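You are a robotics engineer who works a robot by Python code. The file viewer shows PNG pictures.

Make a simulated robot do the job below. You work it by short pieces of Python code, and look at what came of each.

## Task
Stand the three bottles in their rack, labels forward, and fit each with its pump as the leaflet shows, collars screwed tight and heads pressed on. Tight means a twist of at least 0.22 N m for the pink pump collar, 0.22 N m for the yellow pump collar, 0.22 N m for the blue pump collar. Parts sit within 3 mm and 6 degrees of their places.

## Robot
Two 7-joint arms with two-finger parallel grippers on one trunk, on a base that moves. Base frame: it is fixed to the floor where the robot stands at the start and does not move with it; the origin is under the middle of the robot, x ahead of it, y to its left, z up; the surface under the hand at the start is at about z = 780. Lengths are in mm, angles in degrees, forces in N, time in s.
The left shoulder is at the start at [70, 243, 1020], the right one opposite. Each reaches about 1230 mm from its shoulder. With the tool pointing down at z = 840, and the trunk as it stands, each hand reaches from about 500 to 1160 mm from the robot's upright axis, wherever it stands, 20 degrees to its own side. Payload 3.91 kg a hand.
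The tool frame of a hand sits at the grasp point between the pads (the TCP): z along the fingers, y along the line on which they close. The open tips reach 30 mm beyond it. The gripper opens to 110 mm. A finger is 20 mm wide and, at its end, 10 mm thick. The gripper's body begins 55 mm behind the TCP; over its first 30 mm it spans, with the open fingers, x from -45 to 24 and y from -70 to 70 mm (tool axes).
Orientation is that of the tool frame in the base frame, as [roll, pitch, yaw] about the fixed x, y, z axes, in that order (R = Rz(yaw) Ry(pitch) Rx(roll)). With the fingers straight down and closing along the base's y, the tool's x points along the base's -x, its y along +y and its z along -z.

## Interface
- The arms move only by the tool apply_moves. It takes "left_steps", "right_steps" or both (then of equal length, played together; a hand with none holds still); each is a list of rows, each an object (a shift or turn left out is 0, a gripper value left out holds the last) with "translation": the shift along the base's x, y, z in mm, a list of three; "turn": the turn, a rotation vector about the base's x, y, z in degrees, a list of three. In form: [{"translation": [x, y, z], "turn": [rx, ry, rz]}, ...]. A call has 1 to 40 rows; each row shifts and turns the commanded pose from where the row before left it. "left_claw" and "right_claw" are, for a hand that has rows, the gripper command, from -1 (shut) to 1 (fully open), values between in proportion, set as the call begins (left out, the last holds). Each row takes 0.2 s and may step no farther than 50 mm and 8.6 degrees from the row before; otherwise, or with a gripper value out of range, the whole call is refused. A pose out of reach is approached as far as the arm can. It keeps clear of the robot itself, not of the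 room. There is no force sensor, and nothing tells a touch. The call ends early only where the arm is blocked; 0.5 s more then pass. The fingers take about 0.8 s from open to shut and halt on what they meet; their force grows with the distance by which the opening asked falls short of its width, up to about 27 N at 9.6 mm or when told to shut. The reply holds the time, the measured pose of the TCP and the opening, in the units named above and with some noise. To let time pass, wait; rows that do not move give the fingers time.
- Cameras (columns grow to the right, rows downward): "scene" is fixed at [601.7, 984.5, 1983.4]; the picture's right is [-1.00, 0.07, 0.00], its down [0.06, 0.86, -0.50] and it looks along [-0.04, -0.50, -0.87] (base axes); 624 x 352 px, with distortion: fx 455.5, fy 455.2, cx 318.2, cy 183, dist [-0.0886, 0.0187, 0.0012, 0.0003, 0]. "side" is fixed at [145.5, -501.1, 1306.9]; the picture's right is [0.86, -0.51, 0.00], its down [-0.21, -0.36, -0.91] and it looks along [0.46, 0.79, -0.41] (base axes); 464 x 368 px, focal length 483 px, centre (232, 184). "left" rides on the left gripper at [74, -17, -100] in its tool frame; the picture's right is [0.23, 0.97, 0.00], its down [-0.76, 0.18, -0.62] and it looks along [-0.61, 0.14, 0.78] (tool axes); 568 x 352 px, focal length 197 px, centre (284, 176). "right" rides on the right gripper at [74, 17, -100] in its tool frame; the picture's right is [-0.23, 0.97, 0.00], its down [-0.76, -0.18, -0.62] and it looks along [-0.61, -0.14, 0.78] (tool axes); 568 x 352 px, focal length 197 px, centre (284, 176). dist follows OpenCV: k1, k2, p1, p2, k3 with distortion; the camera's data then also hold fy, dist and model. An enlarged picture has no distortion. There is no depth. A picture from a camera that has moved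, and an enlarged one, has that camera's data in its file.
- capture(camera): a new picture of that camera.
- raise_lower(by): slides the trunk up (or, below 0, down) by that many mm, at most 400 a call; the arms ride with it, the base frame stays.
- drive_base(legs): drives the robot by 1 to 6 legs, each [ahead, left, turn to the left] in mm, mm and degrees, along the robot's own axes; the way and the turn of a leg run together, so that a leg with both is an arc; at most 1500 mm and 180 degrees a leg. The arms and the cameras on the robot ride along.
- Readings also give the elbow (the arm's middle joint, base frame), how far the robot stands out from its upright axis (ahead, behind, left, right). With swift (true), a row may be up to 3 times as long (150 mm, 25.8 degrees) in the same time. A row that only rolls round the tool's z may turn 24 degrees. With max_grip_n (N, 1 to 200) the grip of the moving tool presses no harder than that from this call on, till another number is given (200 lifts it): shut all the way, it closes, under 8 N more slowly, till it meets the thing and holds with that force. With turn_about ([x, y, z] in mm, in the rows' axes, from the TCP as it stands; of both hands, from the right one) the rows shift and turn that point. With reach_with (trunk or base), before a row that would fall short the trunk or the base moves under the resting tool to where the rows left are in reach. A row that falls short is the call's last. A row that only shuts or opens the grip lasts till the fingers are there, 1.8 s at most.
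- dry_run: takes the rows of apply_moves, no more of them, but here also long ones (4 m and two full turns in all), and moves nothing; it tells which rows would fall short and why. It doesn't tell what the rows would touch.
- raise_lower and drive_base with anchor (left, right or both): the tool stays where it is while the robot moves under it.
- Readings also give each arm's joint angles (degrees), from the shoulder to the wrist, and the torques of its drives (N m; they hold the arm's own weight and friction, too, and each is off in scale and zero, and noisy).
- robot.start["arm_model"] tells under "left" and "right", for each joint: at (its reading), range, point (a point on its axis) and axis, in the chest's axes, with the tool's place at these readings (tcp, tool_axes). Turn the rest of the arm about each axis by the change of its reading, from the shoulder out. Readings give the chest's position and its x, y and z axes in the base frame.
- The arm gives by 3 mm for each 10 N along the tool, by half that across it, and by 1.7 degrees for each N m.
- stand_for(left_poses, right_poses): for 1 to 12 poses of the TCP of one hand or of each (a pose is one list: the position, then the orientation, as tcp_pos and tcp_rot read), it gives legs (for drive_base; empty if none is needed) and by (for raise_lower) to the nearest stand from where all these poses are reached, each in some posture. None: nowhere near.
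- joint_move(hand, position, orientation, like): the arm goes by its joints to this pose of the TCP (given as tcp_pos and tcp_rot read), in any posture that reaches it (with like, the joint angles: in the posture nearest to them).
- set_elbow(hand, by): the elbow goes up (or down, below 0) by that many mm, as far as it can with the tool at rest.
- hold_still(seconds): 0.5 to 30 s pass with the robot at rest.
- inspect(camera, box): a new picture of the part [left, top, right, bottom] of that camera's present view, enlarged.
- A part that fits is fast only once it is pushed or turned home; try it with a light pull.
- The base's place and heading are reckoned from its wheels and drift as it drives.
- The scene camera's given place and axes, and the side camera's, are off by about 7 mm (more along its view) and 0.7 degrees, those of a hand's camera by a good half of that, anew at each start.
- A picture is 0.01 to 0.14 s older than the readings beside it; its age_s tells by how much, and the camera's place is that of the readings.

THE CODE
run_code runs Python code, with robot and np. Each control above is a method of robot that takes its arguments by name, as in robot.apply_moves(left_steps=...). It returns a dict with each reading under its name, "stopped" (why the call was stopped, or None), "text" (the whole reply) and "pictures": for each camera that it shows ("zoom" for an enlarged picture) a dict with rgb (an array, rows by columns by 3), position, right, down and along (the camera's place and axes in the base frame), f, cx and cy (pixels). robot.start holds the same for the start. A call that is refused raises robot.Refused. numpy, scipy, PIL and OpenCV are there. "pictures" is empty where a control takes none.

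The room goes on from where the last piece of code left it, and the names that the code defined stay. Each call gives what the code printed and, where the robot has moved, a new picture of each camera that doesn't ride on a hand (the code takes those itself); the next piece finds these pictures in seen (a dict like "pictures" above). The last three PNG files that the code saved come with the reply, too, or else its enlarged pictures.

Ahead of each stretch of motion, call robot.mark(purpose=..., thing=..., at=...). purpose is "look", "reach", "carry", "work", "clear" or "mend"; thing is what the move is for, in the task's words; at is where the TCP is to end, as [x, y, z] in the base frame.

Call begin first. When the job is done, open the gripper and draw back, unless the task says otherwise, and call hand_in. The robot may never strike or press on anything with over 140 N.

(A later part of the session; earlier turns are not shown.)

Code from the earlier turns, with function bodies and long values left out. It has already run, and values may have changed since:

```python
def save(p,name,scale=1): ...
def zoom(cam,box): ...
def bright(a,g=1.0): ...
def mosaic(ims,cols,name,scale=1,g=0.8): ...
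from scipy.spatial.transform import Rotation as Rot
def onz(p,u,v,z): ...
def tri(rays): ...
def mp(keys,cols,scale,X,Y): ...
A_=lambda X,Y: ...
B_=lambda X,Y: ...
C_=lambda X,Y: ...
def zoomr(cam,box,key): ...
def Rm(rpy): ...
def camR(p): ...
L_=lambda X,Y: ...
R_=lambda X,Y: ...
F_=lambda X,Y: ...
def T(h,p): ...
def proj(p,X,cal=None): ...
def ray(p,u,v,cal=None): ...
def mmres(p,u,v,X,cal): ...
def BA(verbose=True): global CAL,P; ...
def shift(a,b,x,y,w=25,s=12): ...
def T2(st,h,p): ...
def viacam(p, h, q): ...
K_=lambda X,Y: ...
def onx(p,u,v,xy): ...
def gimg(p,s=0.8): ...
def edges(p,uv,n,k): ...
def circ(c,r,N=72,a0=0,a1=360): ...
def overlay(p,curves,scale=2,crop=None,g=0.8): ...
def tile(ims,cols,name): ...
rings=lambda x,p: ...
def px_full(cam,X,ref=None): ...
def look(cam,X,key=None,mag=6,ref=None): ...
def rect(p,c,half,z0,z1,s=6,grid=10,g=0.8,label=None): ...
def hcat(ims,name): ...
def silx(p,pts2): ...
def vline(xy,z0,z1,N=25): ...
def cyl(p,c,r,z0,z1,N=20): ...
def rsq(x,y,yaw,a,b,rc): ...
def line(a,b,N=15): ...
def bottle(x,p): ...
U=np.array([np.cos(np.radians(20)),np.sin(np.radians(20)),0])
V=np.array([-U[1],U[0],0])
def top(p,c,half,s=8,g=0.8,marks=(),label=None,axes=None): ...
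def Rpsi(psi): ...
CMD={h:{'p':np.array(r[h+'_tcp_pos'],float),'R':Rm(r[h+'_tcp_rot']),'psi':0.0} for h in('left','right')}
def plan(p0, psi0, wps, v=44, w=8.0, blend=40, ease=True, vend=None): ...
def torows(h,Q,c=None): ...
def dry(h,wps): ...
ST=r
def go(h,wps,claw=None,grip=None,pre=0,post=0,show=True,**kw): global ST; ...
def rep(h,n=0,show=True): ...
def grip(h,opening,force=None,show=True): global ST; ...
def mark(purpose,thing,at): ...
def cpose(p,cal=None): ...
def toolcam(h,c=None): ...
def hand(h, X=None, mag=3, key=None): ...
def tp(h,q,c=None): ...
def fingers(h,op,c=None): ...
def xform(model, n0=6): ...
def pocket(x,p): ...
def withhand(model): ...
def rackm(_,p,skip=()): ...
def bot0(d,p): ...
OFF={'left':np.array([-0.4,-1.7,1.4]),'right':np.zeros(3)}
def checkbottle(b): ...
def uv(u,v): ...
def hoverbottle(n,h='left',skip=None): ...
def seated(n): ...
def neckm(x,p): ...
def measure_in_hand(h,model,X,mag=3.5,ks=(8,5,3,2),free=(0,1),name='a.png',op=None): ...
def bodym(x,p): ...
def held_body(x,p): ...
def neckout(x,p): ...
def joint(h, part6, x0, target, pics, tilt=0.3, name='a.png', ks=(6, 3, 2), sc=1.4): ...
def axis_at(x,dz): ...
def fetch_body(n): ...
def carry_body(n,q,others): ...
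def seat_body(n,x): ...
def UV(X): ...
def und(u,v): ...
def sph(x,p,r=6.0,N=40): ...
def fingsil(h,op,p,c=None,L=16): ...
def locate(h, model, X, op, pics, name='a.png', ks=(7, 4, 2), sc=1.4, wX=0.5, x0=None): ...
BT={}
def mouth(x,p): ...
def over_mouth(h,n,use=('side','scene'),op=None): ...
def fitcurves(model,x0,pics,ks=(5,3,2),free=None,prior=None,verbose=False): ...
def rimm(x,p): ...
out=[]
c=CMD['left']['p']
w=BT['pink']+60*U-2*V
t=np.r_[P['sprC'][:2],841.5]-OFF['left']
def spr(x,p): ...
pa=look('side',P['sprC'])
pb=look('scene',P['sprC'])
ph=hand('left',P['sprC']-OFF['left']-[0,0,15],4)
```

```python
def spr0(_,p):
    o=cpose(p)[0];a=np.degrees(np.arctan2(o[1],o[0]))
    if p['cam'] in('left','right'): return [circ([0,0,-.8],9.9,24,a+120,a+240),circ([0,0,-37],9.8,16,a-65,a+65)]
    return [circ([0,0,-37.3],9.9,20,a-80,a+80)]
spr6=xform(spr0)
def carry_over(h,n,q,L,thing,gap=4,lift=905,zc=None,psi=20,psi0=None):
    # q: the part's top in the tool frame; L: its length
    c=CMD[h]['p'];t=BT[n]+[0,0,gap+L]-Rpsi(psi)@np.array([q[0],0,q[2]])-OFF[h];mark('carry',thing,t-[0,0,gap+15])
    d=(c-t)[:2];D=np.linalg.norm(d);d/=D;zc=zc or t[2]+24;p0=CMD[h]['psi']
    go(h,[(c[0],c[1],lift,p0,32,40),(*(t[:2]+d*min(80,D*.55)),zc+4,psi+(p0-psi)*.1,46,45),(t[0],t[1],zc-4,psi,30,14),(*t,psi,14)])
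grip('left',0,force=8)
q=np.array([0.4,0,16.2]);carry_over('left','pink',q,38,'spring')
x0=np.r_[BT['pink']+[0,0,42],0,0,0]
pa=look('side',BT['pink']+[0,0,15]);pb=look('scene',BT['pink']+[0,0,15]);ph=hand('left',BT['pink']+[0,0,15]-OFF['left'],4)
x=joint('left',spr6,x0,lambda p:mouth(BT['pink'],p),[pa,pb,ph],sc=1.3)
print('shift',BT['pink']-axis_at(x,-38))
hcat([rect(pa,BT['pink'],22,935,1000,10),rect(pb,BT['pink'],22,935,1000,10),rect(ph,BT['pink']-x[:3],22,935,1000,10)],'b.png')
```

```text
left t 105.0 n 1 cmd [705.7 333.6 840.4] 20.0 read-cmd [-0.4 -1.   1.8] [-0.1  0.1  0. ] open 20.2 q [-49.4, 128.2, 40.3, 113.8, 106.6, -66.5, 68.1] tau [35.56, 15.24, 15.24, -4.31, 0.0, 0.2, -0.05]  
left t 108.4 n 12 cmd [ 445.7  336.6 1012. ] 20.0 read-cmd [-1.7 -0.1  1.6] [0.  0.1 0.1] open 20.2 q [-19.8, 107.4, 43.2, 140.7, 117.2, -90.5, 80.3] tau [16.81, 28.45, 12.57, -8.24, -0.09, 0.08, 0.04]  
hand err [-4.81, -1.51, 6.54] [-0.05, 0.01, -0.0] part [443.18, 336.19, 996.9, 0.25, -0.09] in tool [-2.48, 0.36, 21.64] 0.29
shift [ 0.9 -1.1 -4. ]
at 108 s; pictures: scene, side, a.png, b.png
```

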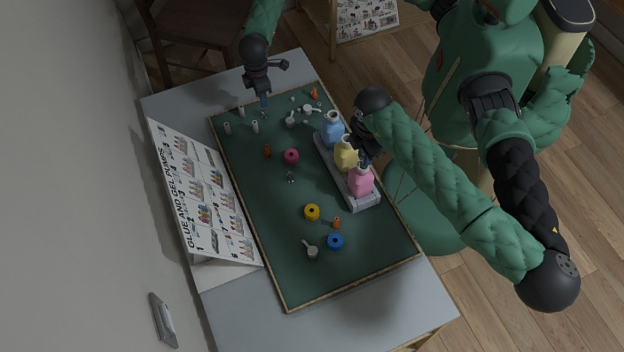

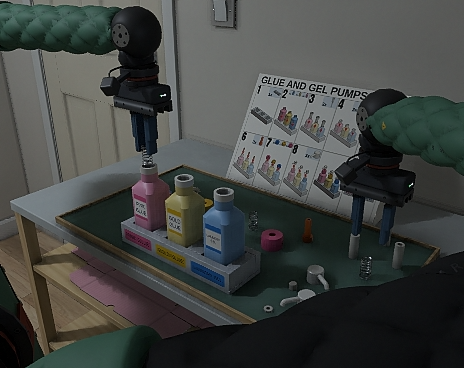

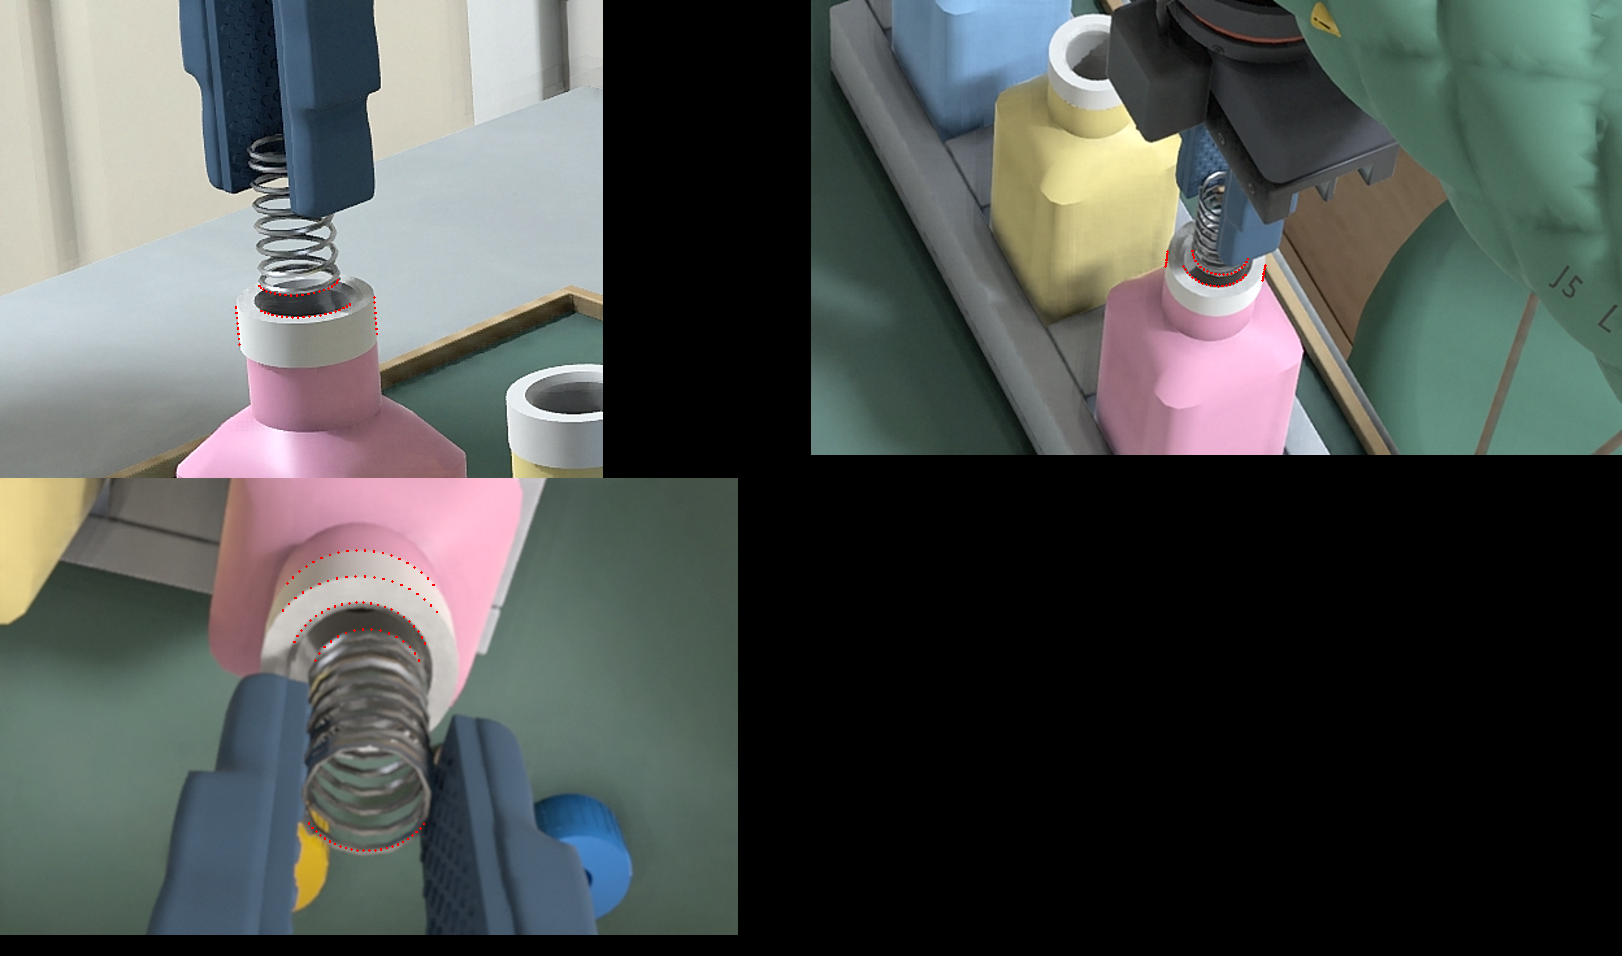

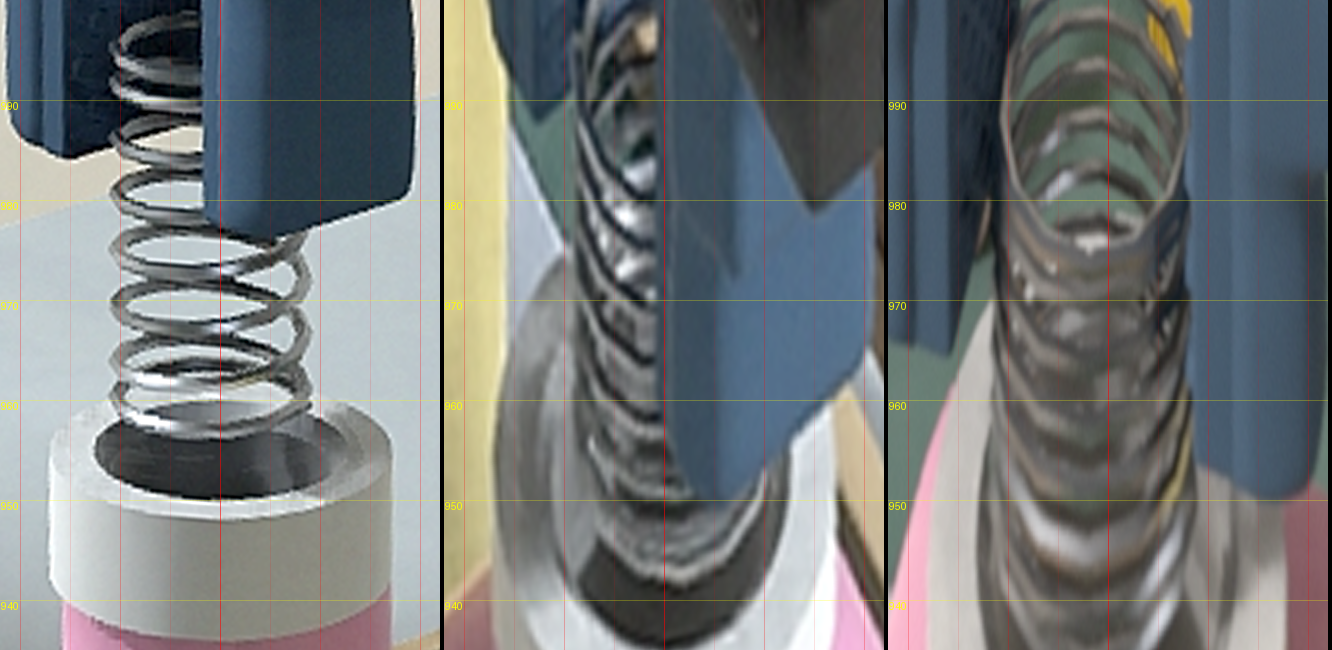

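```python
def align(h,part0,q,target,pics,L,tilt=0.5,sq=(0.5,0.2,0.5),name='a.png',ks=(6,4,2),sc=1.3,yaw=0,op=None,e0=None):
    # x: hand error (3), hand turn (3), part in tool (3), part tilt (2)
    p6=xform(part0);op=op or ST[h+'_opening']+0.5;C={k:np.copy(v) for k,v in CMD[h].items()}
    fs={id(p):fingsil(h,op,p) for p in pics if 'cmd' not in p}
    def pose(x):
        Rd=Rot.from_rotvec(np.radians(x[3:6])).as_matrix();return np.r_[C['p']+x[:3]+Rd@C['R']@x[6:9],x[3:5]+x[9:11],yaw],Rd
    def inner(x,p):
        xx,Rd=pose(x)
        return p6(xx,p)+(target(p) if 'cmd' in p else [(c-C['p'])@Rd.T+C['p']+x[:3] for c in fs[id(p)]])
    mm=lambda x,p:withhand(lambda _,pp:inner(x,pp))(x,p)
    e0=(OFF[h]+np.array(ST[h+'_tcp_pos'])-C['p'])/2 if e0 is None else e0
    x,e,m=fitcurves(mm,np.r_[e0,0,0,0,q,0,0],pics,ks=ks,prior=lambda x:np.r_[(x[:3]-e0)/1.0,x[3:6]/.1,(x[6:9]-q)/np.array(sq)*2,x[9:11]/tilt*2])
    if name: tile([overlay(p,mm(x,p)+([] if 'cmd' in p else target(p)),sc) for p in pics],2,name)
    xx,_=pose(x);bot=xx[:3]+Rot.from_rotvec(np.radians([xx[3],xx[4],0])).apply([0,0,-L])
    print('hand err',x[:3].round(2).tolist(),x[3:6].round(2).tolist(),'in tool',x[6:9].round(2).tolist(),'tilt',xx[3:5].round(2).tolist(),'bottom',bot.round(2).tolist(),round(e,2));return x,bot,xx
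x,bot,xx=align('left',spr0,q,lambda p:mouth(BT['pink'],p),[pa,pb,ph],38);d=BT['pink']-bot;print(d)
```

```text
hand err [-2.79, -0.42, 0.77] [-0.03, 0.14, 0.03] in tool [0.34, 0.01, 16.32] tilt [0.26, -0.08] bottom [442.67, 336.18, 958.47] 0.62
[ 1.5 -0.9 -3.6]
at 108 s; pictures: a.png
```

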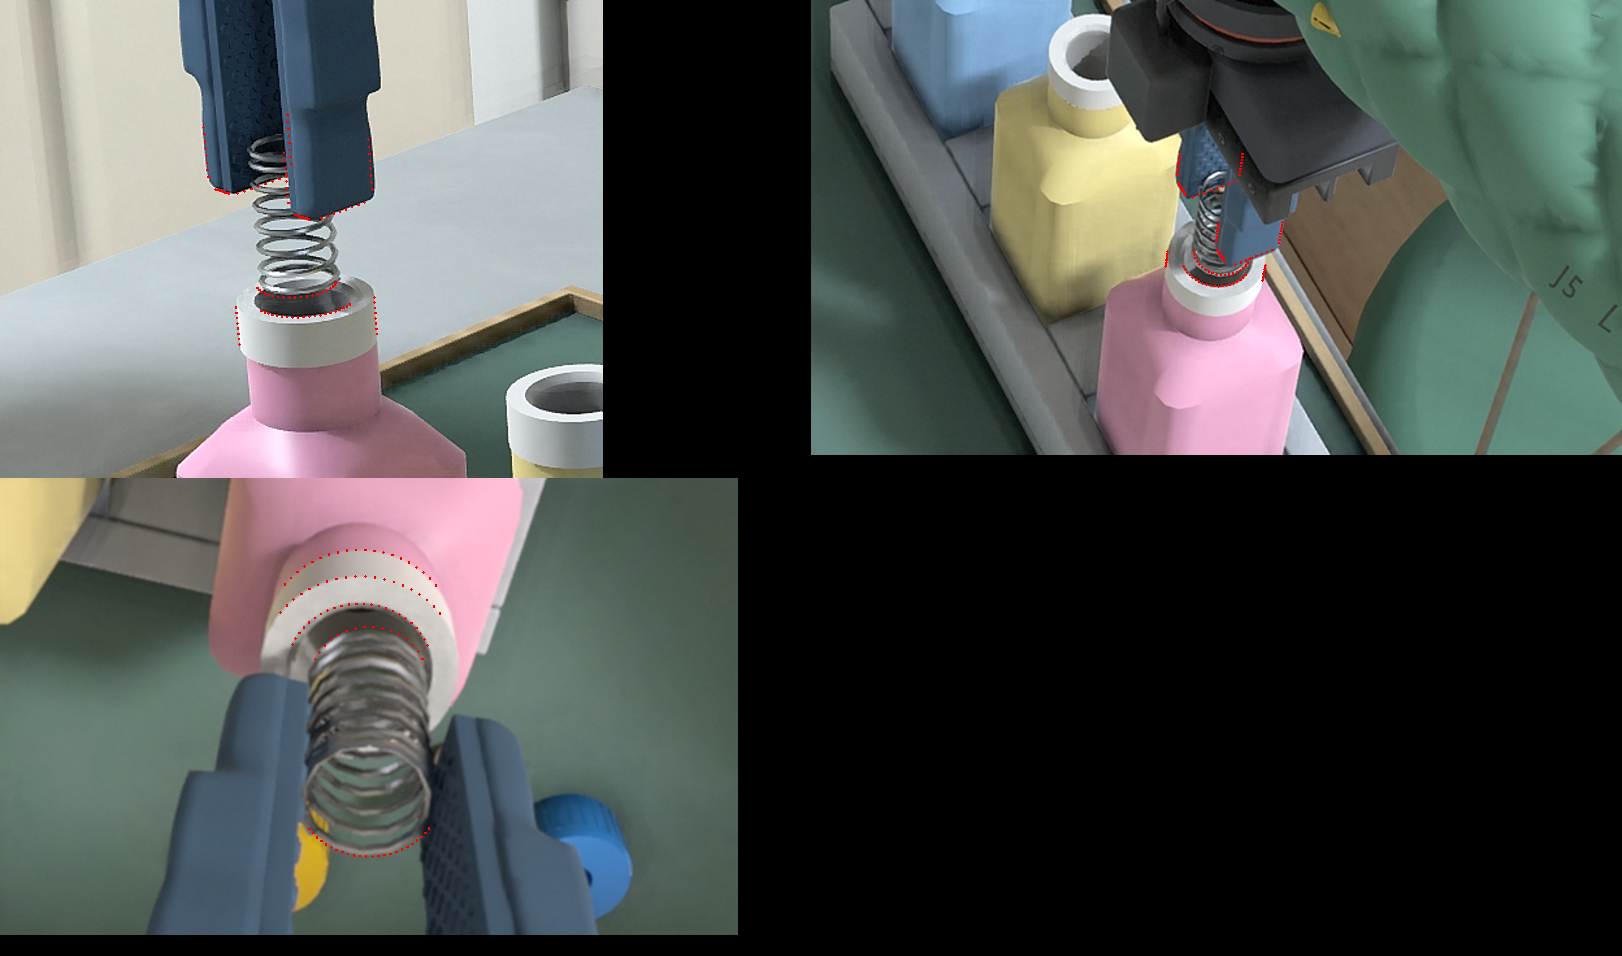

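```python
def insert(h,d,depth,first=3,v=8):
    c=CMD[h]['p']+[d[0],d[1],0];ps=CMD[h]['psi']
    go(h,[(c[0],c[1],c[2]-1,ps,3,.5),(c[0],c[1],c[2]-first-4,ps,4,1),(c[0],c[1],c[2]-depth,ps,v)])
insert('left',[0.9,-0.9],24.6)
pa=look('side',BT['pink']+[0,0,5]);
mark('clear','spring',CMD['left']['p']);grip('left',40)
ph=hand('left',BT['pink']-OFF['left'],4)
tile([bright(pa['rgb']),bright(ph['rgb'],.6)],2,'a.png')
```

```text
left t 109.8 n 5 cmd [446.6 335.7 987.4] 20.0 read-cmd [-0.9 -1.   1.5] [-0.   0.2  0.1] open 20.2 q [-22.1, 107.0, 42.4, 141.7, 114.5, -88.8, 80.9] tau [18.37, 27.18, 12.8, -6.62, -0.06, -0.04, 0.07]  
left t 110.4 n 1 cmd [446.6 335.7 987.4] 20.0 read-cmd [-1.  -0.8  1.2] [0.1 0.1 0.1] open 40.1 q [-22.1, 107.1, 42.3, 141.7, 114.4, -88.8, 80.9] tau [17.1, 27.86, 12.49, -7.22, -0.05, -0.01, 0.03]
at 110 s; pictures: scene, side, a.png
```

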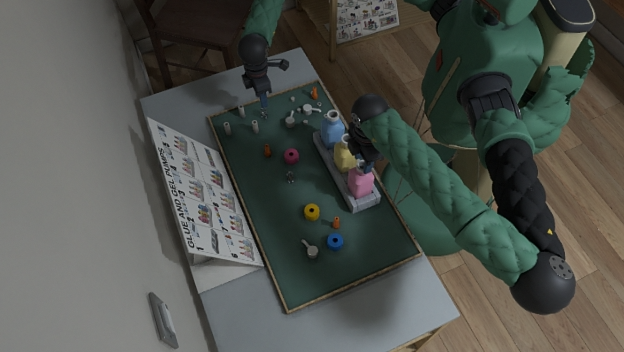

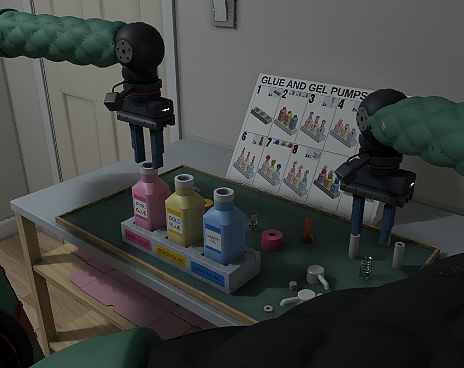

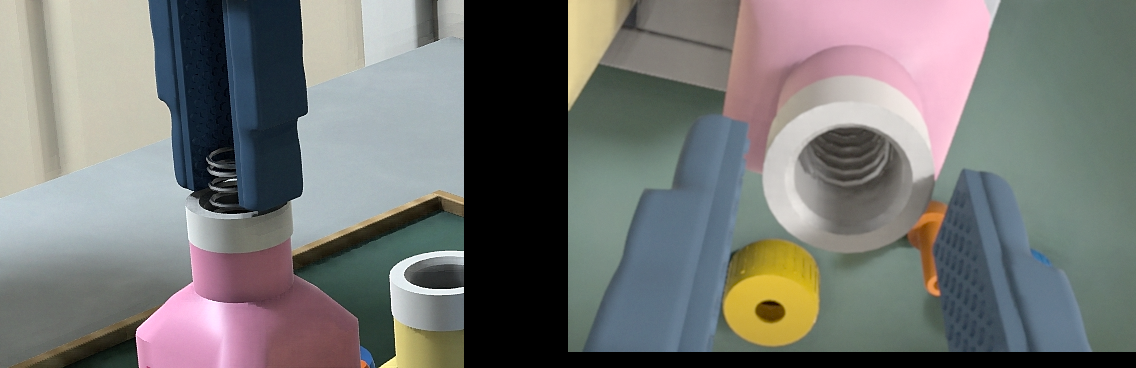

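```python
phs=ph;X=BT['pink'];q_=dict(ph);o,Rc=cpose(ph);q_['pose']=(o+np.array([-2.0,-0.5,0.8]),Rc)
oo,dd=ray(q_,(847-568),186);zs=np.linspace(920,955,71);print('spring top ~',[round(z,1) for z in zs if abs(np.linalg.norm((oo+dd*(z-oo[2])/dd[2]-X)[:2])-10)<0.15])
OFF['left']=np.array([-1.5,-0.6,1.1])
c=CMD['left']['p'];t=np.r_[P['sprB'][:2],841.5]-OFF['left'];mark('reach','spring',t)
w=BT['yel']+62*U+28*V;go('left',[(c[0],c[1],1008,20,26,14),(w[0],w[1],1015,20,36)])
ph=hand('left',BT['yel']-[0,0,30],4);tile([bright(ph['rgb'],0.5)],1,'b.png')
go('left',[(t[0],t[1],915,20,46,45),(*t,20,22)])
def at_part(h,n,model,mag=4,dz=-15,use=('side','scene'),wX=0.3):
    pics=[look(k,P[n]) for k in use]+[hand(h,P[n]-OFF[h]+[0,0,dz],mag)]
    x=locate(h,model,P[n],ST[h+'_opening'],pics,sc=1.2,wX=wX);return (x[3:6]-x[:3]-CMD[h]['p'])@CMD[h]['R']
q=at_part('left','sprB',spr)
```

```text
spring top ~ [np.float64(941.0)]
left t 111.9 n 5 cmd [ 526.9  294.1 1015. ] 20.0 read-cmd [ 0.4 -1.9  2.3] [0.1 0.2 0.1] open 40.1 q [-27.7, 120.1, 45.1, 132.3, 118.2, -81.7, 78.7] tau [24.3, 22.44, 13.6, -8.14, -0.03, 0.06, 0.14]  
left t 114.1 n 9 cmd [648.1 270.6 840.4] 20.0 read-cmd [-1.3 -2.6  2. ] [0.1 0.1 0.1] open 40.1 q [-48.4, 130.6, 41.4, 122.3, 105.2, -64.6, 78.4] tau [35.22, 14.69, 14.58, -4.44, 0.0, -0.07, 0.03]  
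hand err [-1.39, 0.0, 1.19] thing [646.78, 270.65, 825.29] in tool [-0.11, 0.14, 16.3] 0.67 130
at 114 s; pictures: scene, side, b.png, a.png
```

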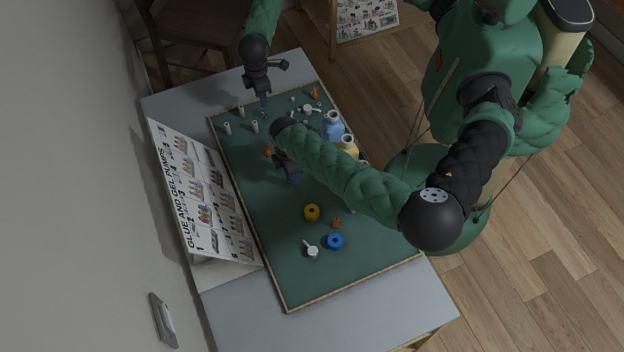

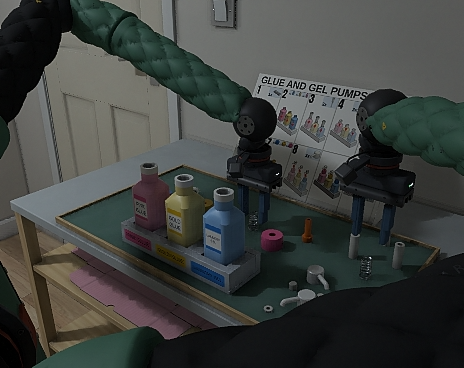

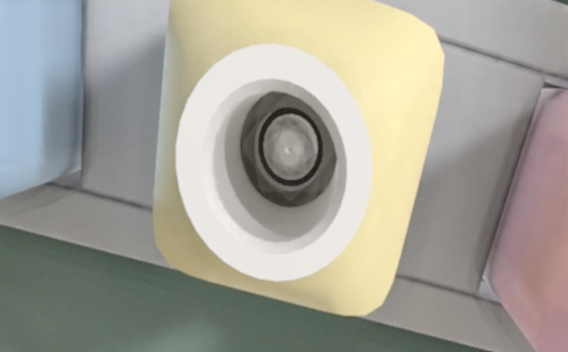

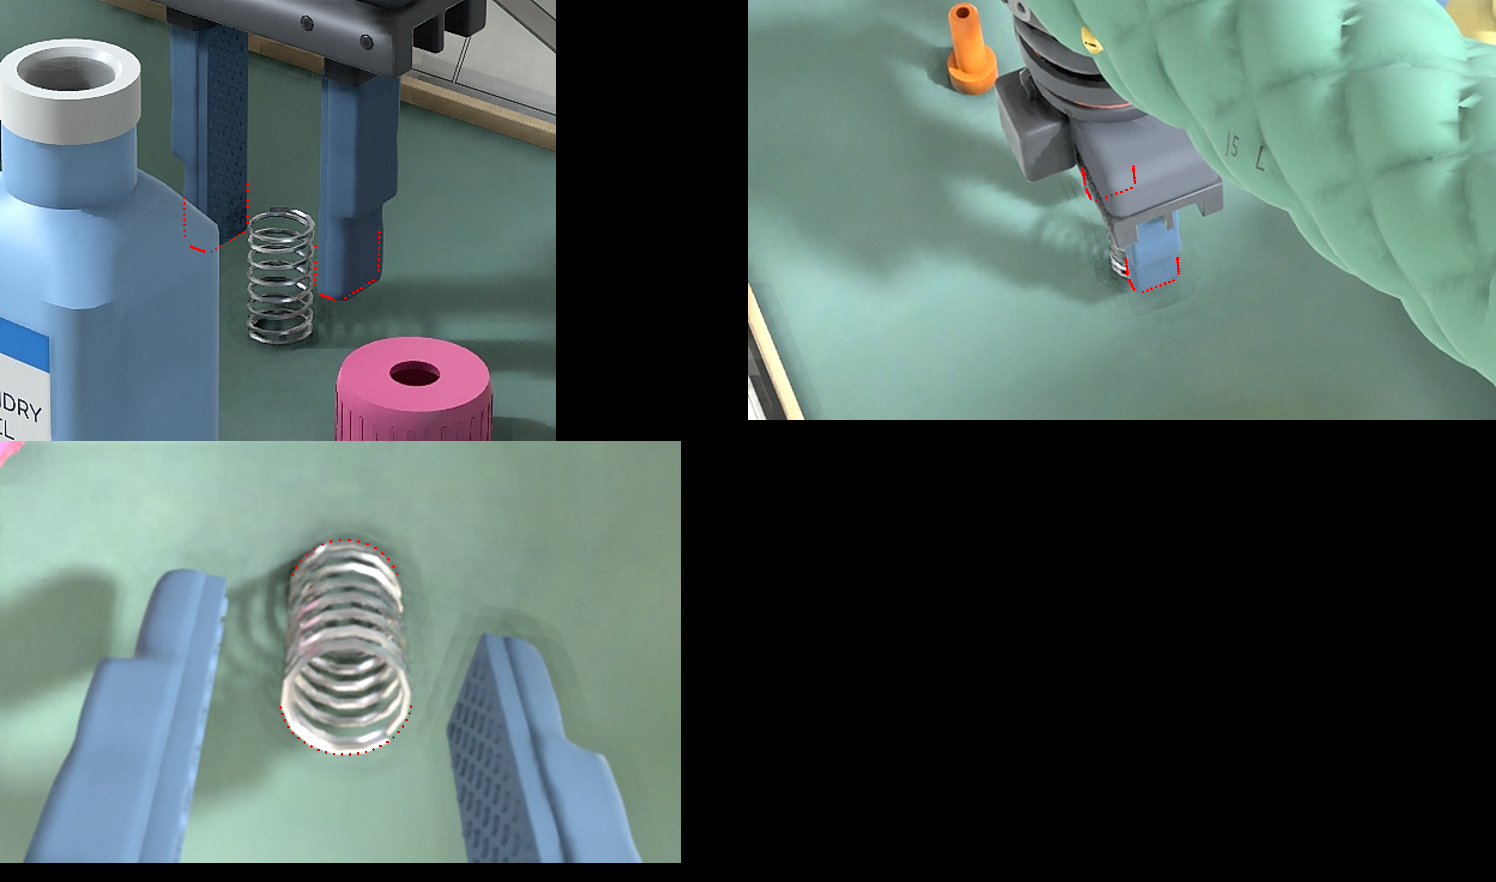

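```python
def hover(h,n,part0,q,L,use=('side','scene'),**kw):
    X=BT[n];pics=[look(k,X+[0,0,15]) for k in use]+[hand(h,X+[0,0,15]-OFF[h],4)]
    x,bot,xx=align(h,part0,np.array([q[0],0,q[2]]),lambda p:mouth(X,p),pics,L,**kw);d=X-bot;print('shift',d.round(2).tolist())
    o=[]
    for p in pics:
        if 'cmd' in p:
            p=dict(p);oo,Rc=cpose(p);p['pose']=(oo+x[:3],Rc)
        e=X[:2]-cpose(p)[0][:2];e/=np.linalg.norm(e);e=np.array([e[1],-e[0]]);o.append(rect(p,X,22,940,990,10,label='%s right=%s fit %.1f'%(p['cam'],e.round(2).tolist(),-d[:2]@e)))
    hcat(o,'b.png');return d,x
grip('left',0,force=8)
carry_over('left','yel',q,38,'spring')
d,x=hover('left','yel',spr0,q,38)
```

```text
left t 116.0 n 1 cmd [648.1 270.6 840.4] 20.0 read-cmd [-1.2 -2.7  2.2] [ 0.1 -0.   0.1] open 19.5 q [-48.3, 130.6, 41.3, 122.3, 105.2, -64.4, 78.3] tau [33.92, 13.7, 14.62, -3.93, -0.02, -0.14, 0.09]  
left t 118.7 n 11 cmd [ 479.7  247.1 1012.1] 20.0 read-cmd [ 1.  -0.   0.3] [0.  0.1 0.1] open 19.5 q [-27.6, 122.8, 48.1, 138.1, 120.4, -78.5, 86.0] tau [22.81, 21.14, 12.21, -8.71, 0.04, -0.06, -0.01]  
hand err [0.78, 0.8, -0.33] [0.05, -0.09, 0.03] in tool [0.28, -0.1, 16.64] tilt [-0.21, -0.14] bottom [480.37, 247.49, 957.14] 0.47
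shift [-2.1, -0.95, -2.23]
at 119 s; pictures: scene, side, a.png, b.png
```

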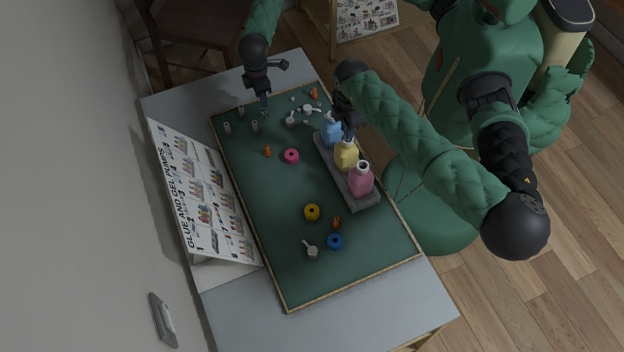

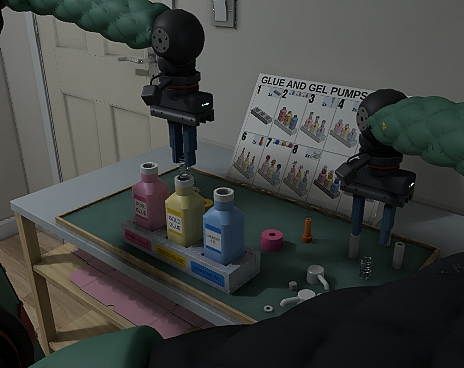

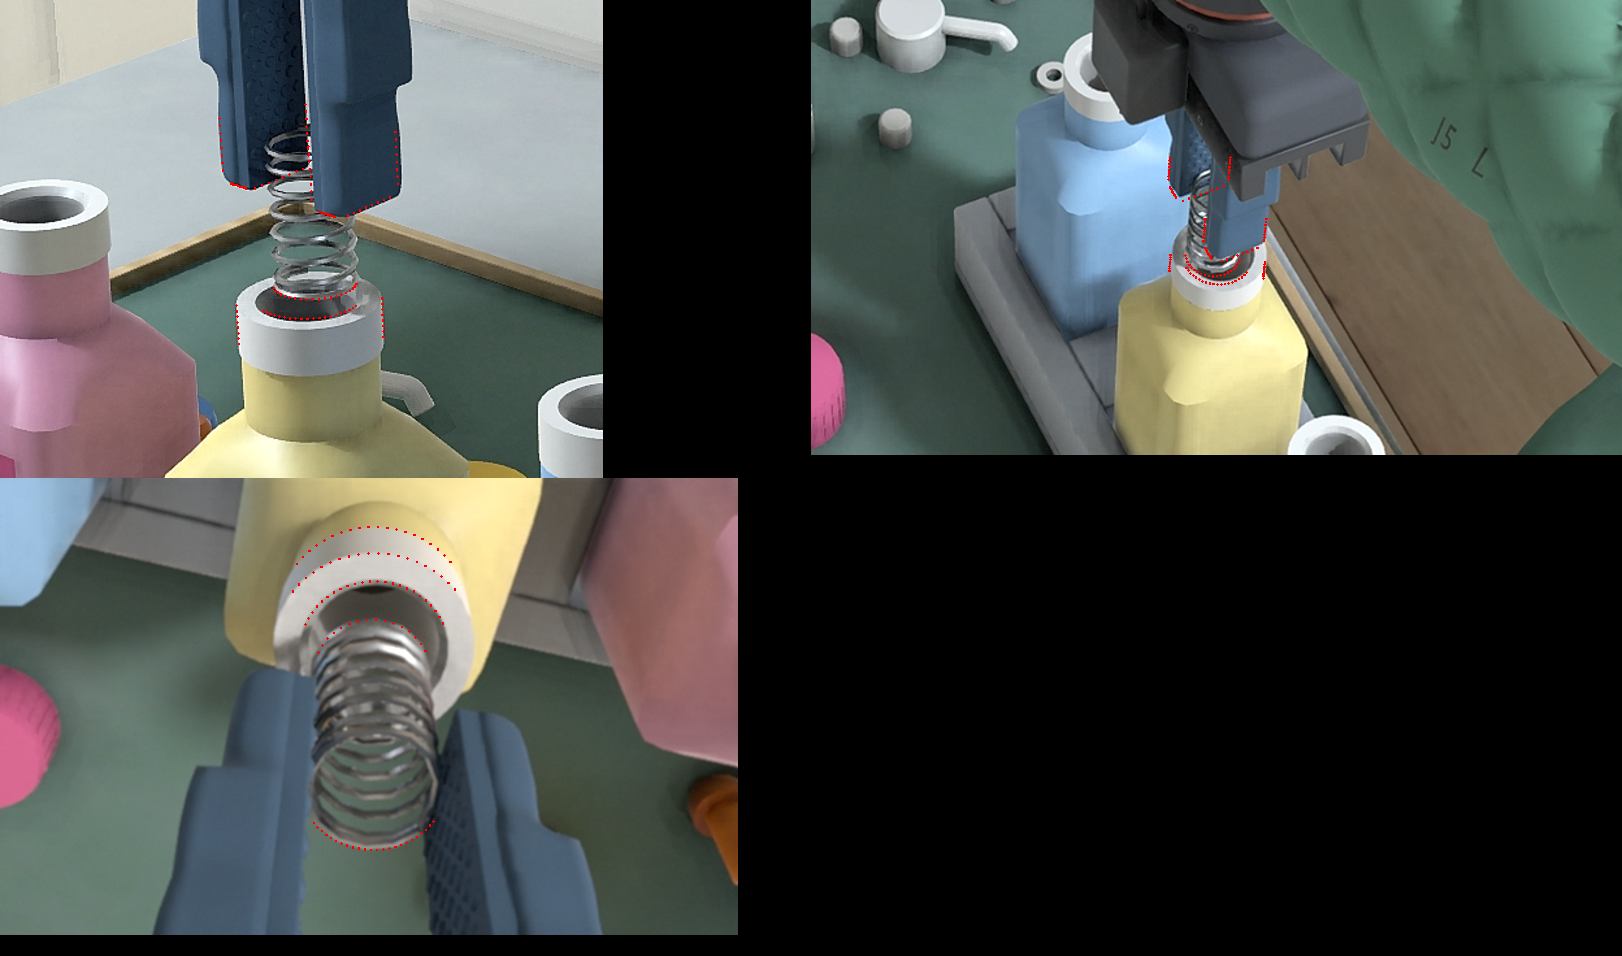

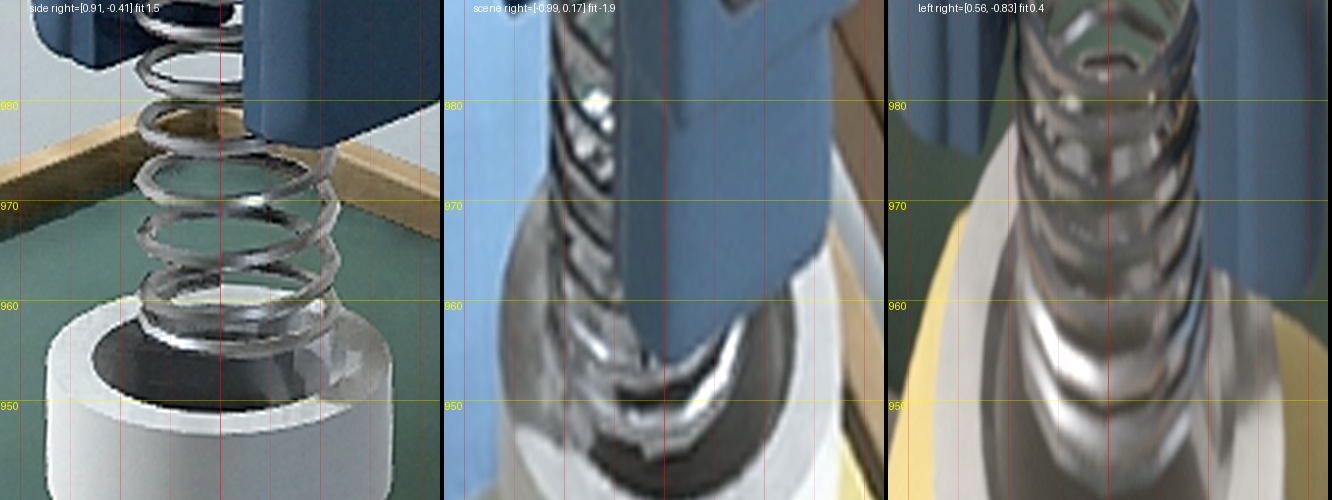

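```python
insert('left',[-2.25,-0.8],2.2+21.3)
pa=look('side',BT['yel']+[0,0,5]);
mark('clear','spring',CMD['left']['p']);grip('left',36)
ph=hand('left',BT['yel']-OFF['left'],4)
tile([bright(pa['rgb']),bright(ph['rgb'],.6)],2,'a.png')
```

```text
left t 120.0 n 5 cmd [477.4 246.3 988.6] 20.0 read-cmd [-0.4  0.1  0.7] [0.  0.1 0.1] open 19.5 q [-28.8, 122.9, 46.5, 139.7, 118.0, -76.3, 87.1] tau [23.85, 20.46, 12.5, -8.38, 0.1, -0.09, 0.02]  
left t 120.8 n 1 cmd [477.4 246.3 988.6] 20.0 read-cmd [-0.6 -1.2  1.7] [0.  0.1 0.1] open 35.5 q [-28.7, 122.8, 46.5, 139.6, 118.1, -76.3, 87.0] tau [22.99, 20.13, 11.94, -8.32, -0.11, -0.09, 0.09]
at 121 s; pictures: scene, side, a.png
```

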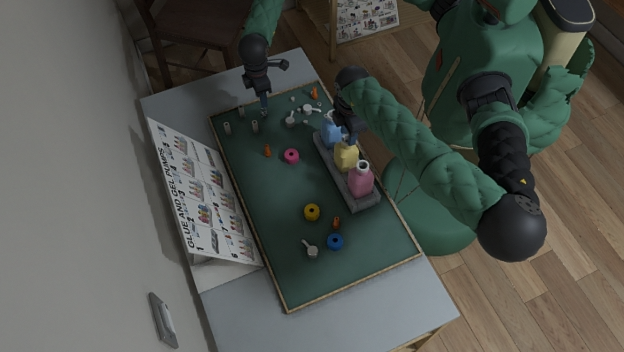

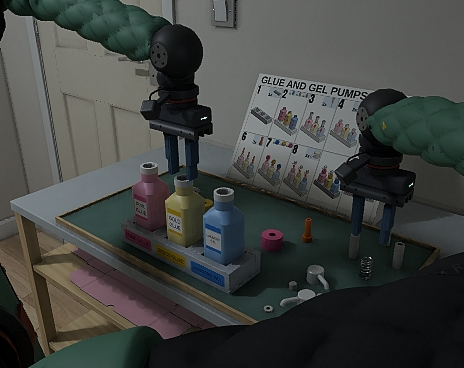

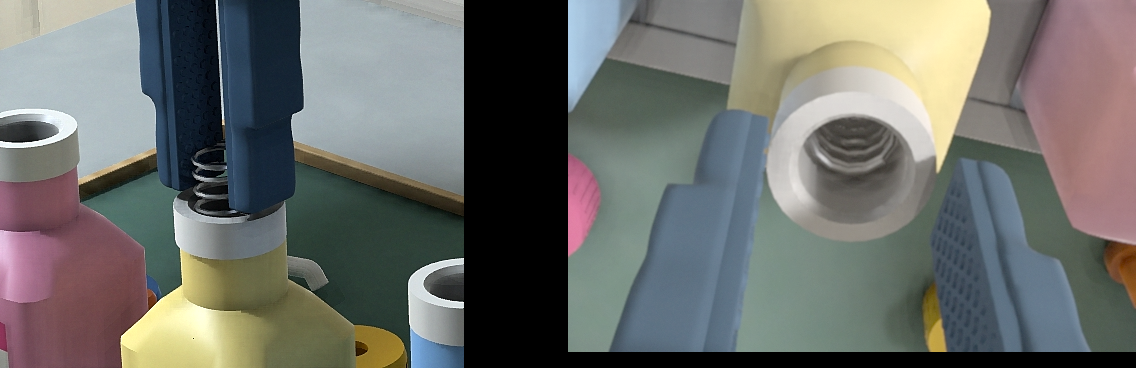

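```python
OFF['left']=np.array([-0.9,-0.5,0.9])
c=CMD['left']['p'];t=np.r_[P['pisB'][:2],905]-OFF['left'];mark('reach','piston',t)
go('left',[(c[0],c[1],1015,20,28,14),(t[0]+5,t[1]-25,1010,-8,44,30),(*t,-10,30)])
OFF['right']=np.array([-2.0,-0.2,1.0])
t=np.r_[P['sprA'][:2],841.5]-OFF['right'];mark('reach','spring',t)
go('right',[(*t,20,22)])
q=at_part('right','sprA',spr)
```

```text
left t 123.2 n 10 cmd [521.8 432.9 904.1] -10.0 read-cmd [-1.9 -2.2  1.1] [0.1 0.3 0.1] open 35.5 q [-29.7, 99.0, 37.4, 132.7, 100.5, -89.7, 37.8] tau [18.92, 30.04, 15.4, -3.67, -0.06, -0.05, 0.06]  
right t 124.4 n 4 cmd [727.2  15.2 840.5] 20.0 read-cmd [-0.8 -0.9  1.1] [-0.2  0.2  0. ] open 40.3 q [103.1, 26.8, -103.8, 104.4, -80.8, 79.6, -124.5] tau [50.96, 0.14, 17.13, -2.99, -0.98, -0.5, 0.13]  
hand err [-1.56, 0.62, 0.16] thing [724.98, 15.41, 825.16] in tool [0.77, -0.19, 15.51] 0.55 142
at 124 s; pictures: scene, side, a.png
```

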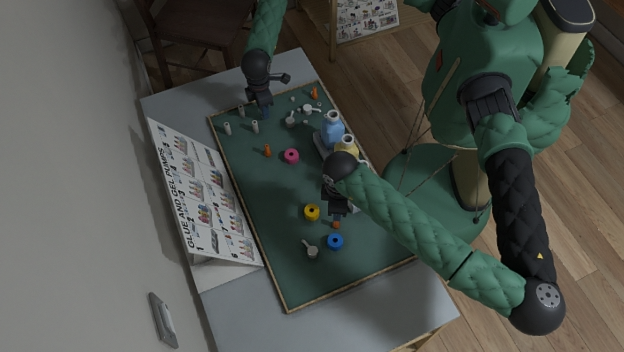

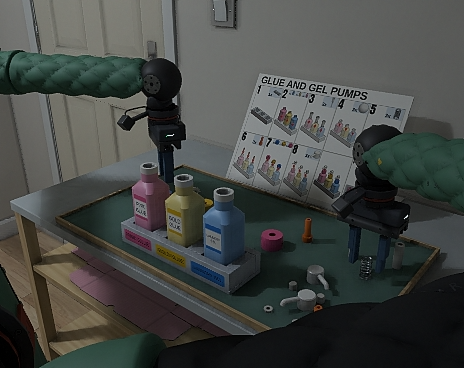

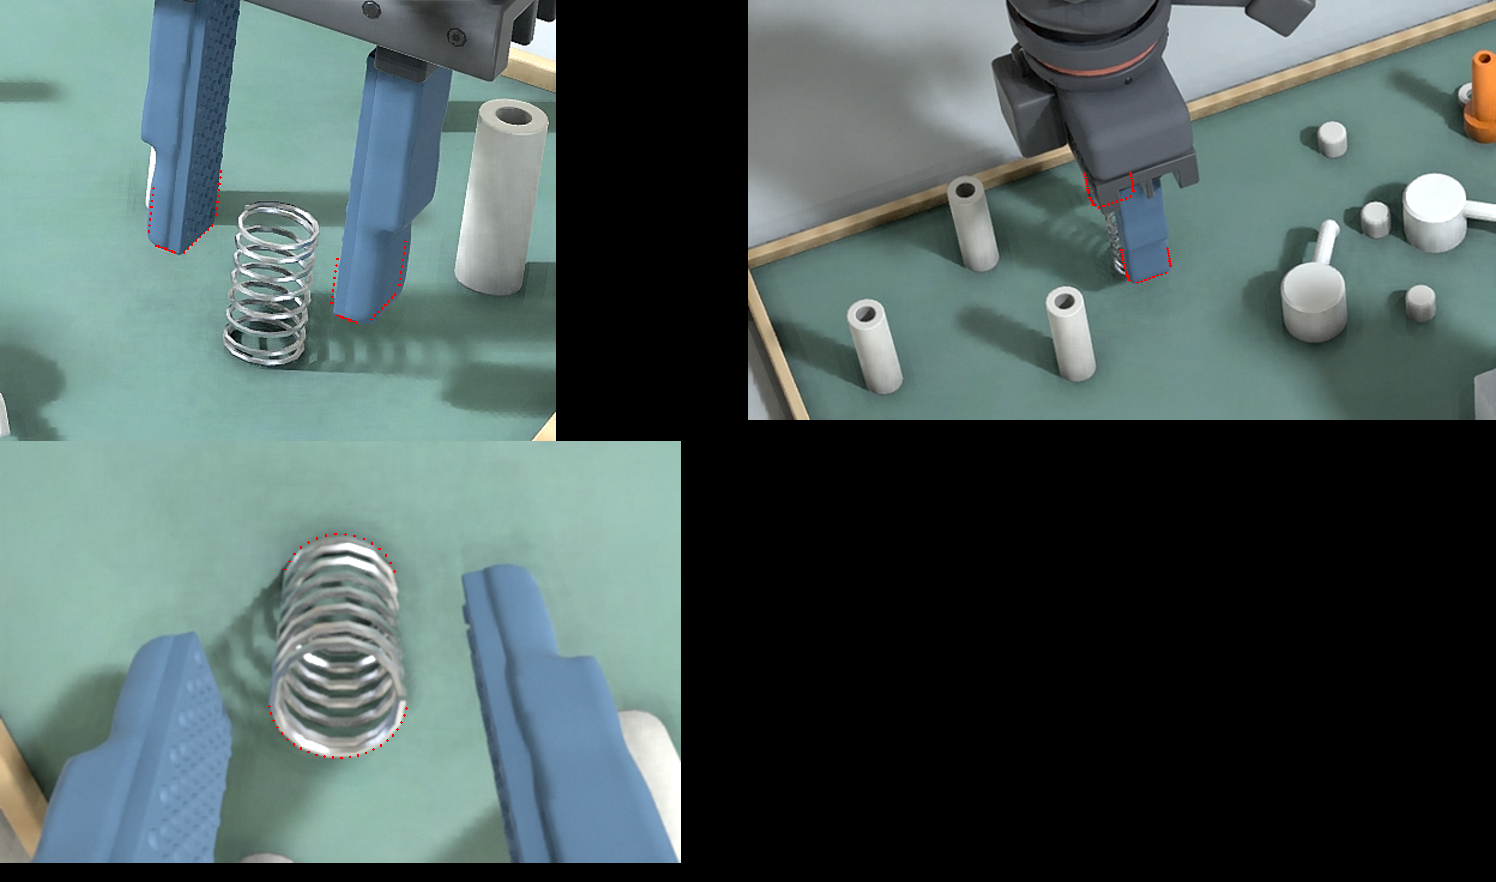

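```python
grip('right',0,force=8)
c=CMD['right']['p'];t=BT['blue']+[0,0,4.5+38]-Rpsi(20)@np.array([q[0],0,q[2]])-OFF['right'];mark('carry','spring',t-[0,0,22])
w=t+58*U-40*V
go('right',[(c[0],c[1],905,20,32,40),(w[0],w[1],1036,20,46)])
ph=hand('right',BT['blue']-[0,0,30],4);tile([bright(ph['rgb'],0.5)],1,'c.png')
go('right',[(t[0],t[1],1034,20,30,14),(*t,20,14)])
d,x=hover('right','blue',spr0,q,38)
```

```text
right t 126.3 n 1 cmd [727.2  15.2 840.5] 20.0 read-cmd [-1.6 -0.9  0.8] [-0.3  0.1 -0.2] open 19.6 q [103.1, 26.9, -103.8, 104.6, -80.9, 79.6, -124.4] tau [51.84, -0.5, 16.91, -3.47, -0.87, -0.39, 0.19]  
right t 128.5 n 9 cmd [ 581.4  138.6 1036. ] 20.0 read-cmd [-1.5  0.9  2.8] [-0.2  0.  -0.2] open 19.6 q [115.5, 16.9, -92.2, 109.3, -65.6, 87.2, -108.7] tau [45.9, 4.88, 15.92, -6.01, -0.8, -0.43, 0.2]  
right t 130.0 n 5 cmd [ 513.2  156.4 1012. ] 20.0 read-cmd [-0.8 -0.9  0.5] [-0.3  0.1 -0.2] open 19.6 q [116.1, 14.9, -92.1, 115.9, -65.5, 83.6, -100.8] tau [44.53, 3.57, 16.28, -6.17, -0.97, -0.51, 0.16]  
hand err [-1.21, -1.47, 0.19] [0.01, -0.01, 0.05] in tool [0.38, 0.06, 14.81] tilt [0.23, -0.16] bottom [511.74, 154.99, 959.38] 0.43
shift [-1.25, 0.93, -4.39]
at 130 s; pictures: scene, side, c.png, a.png, b.png
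```

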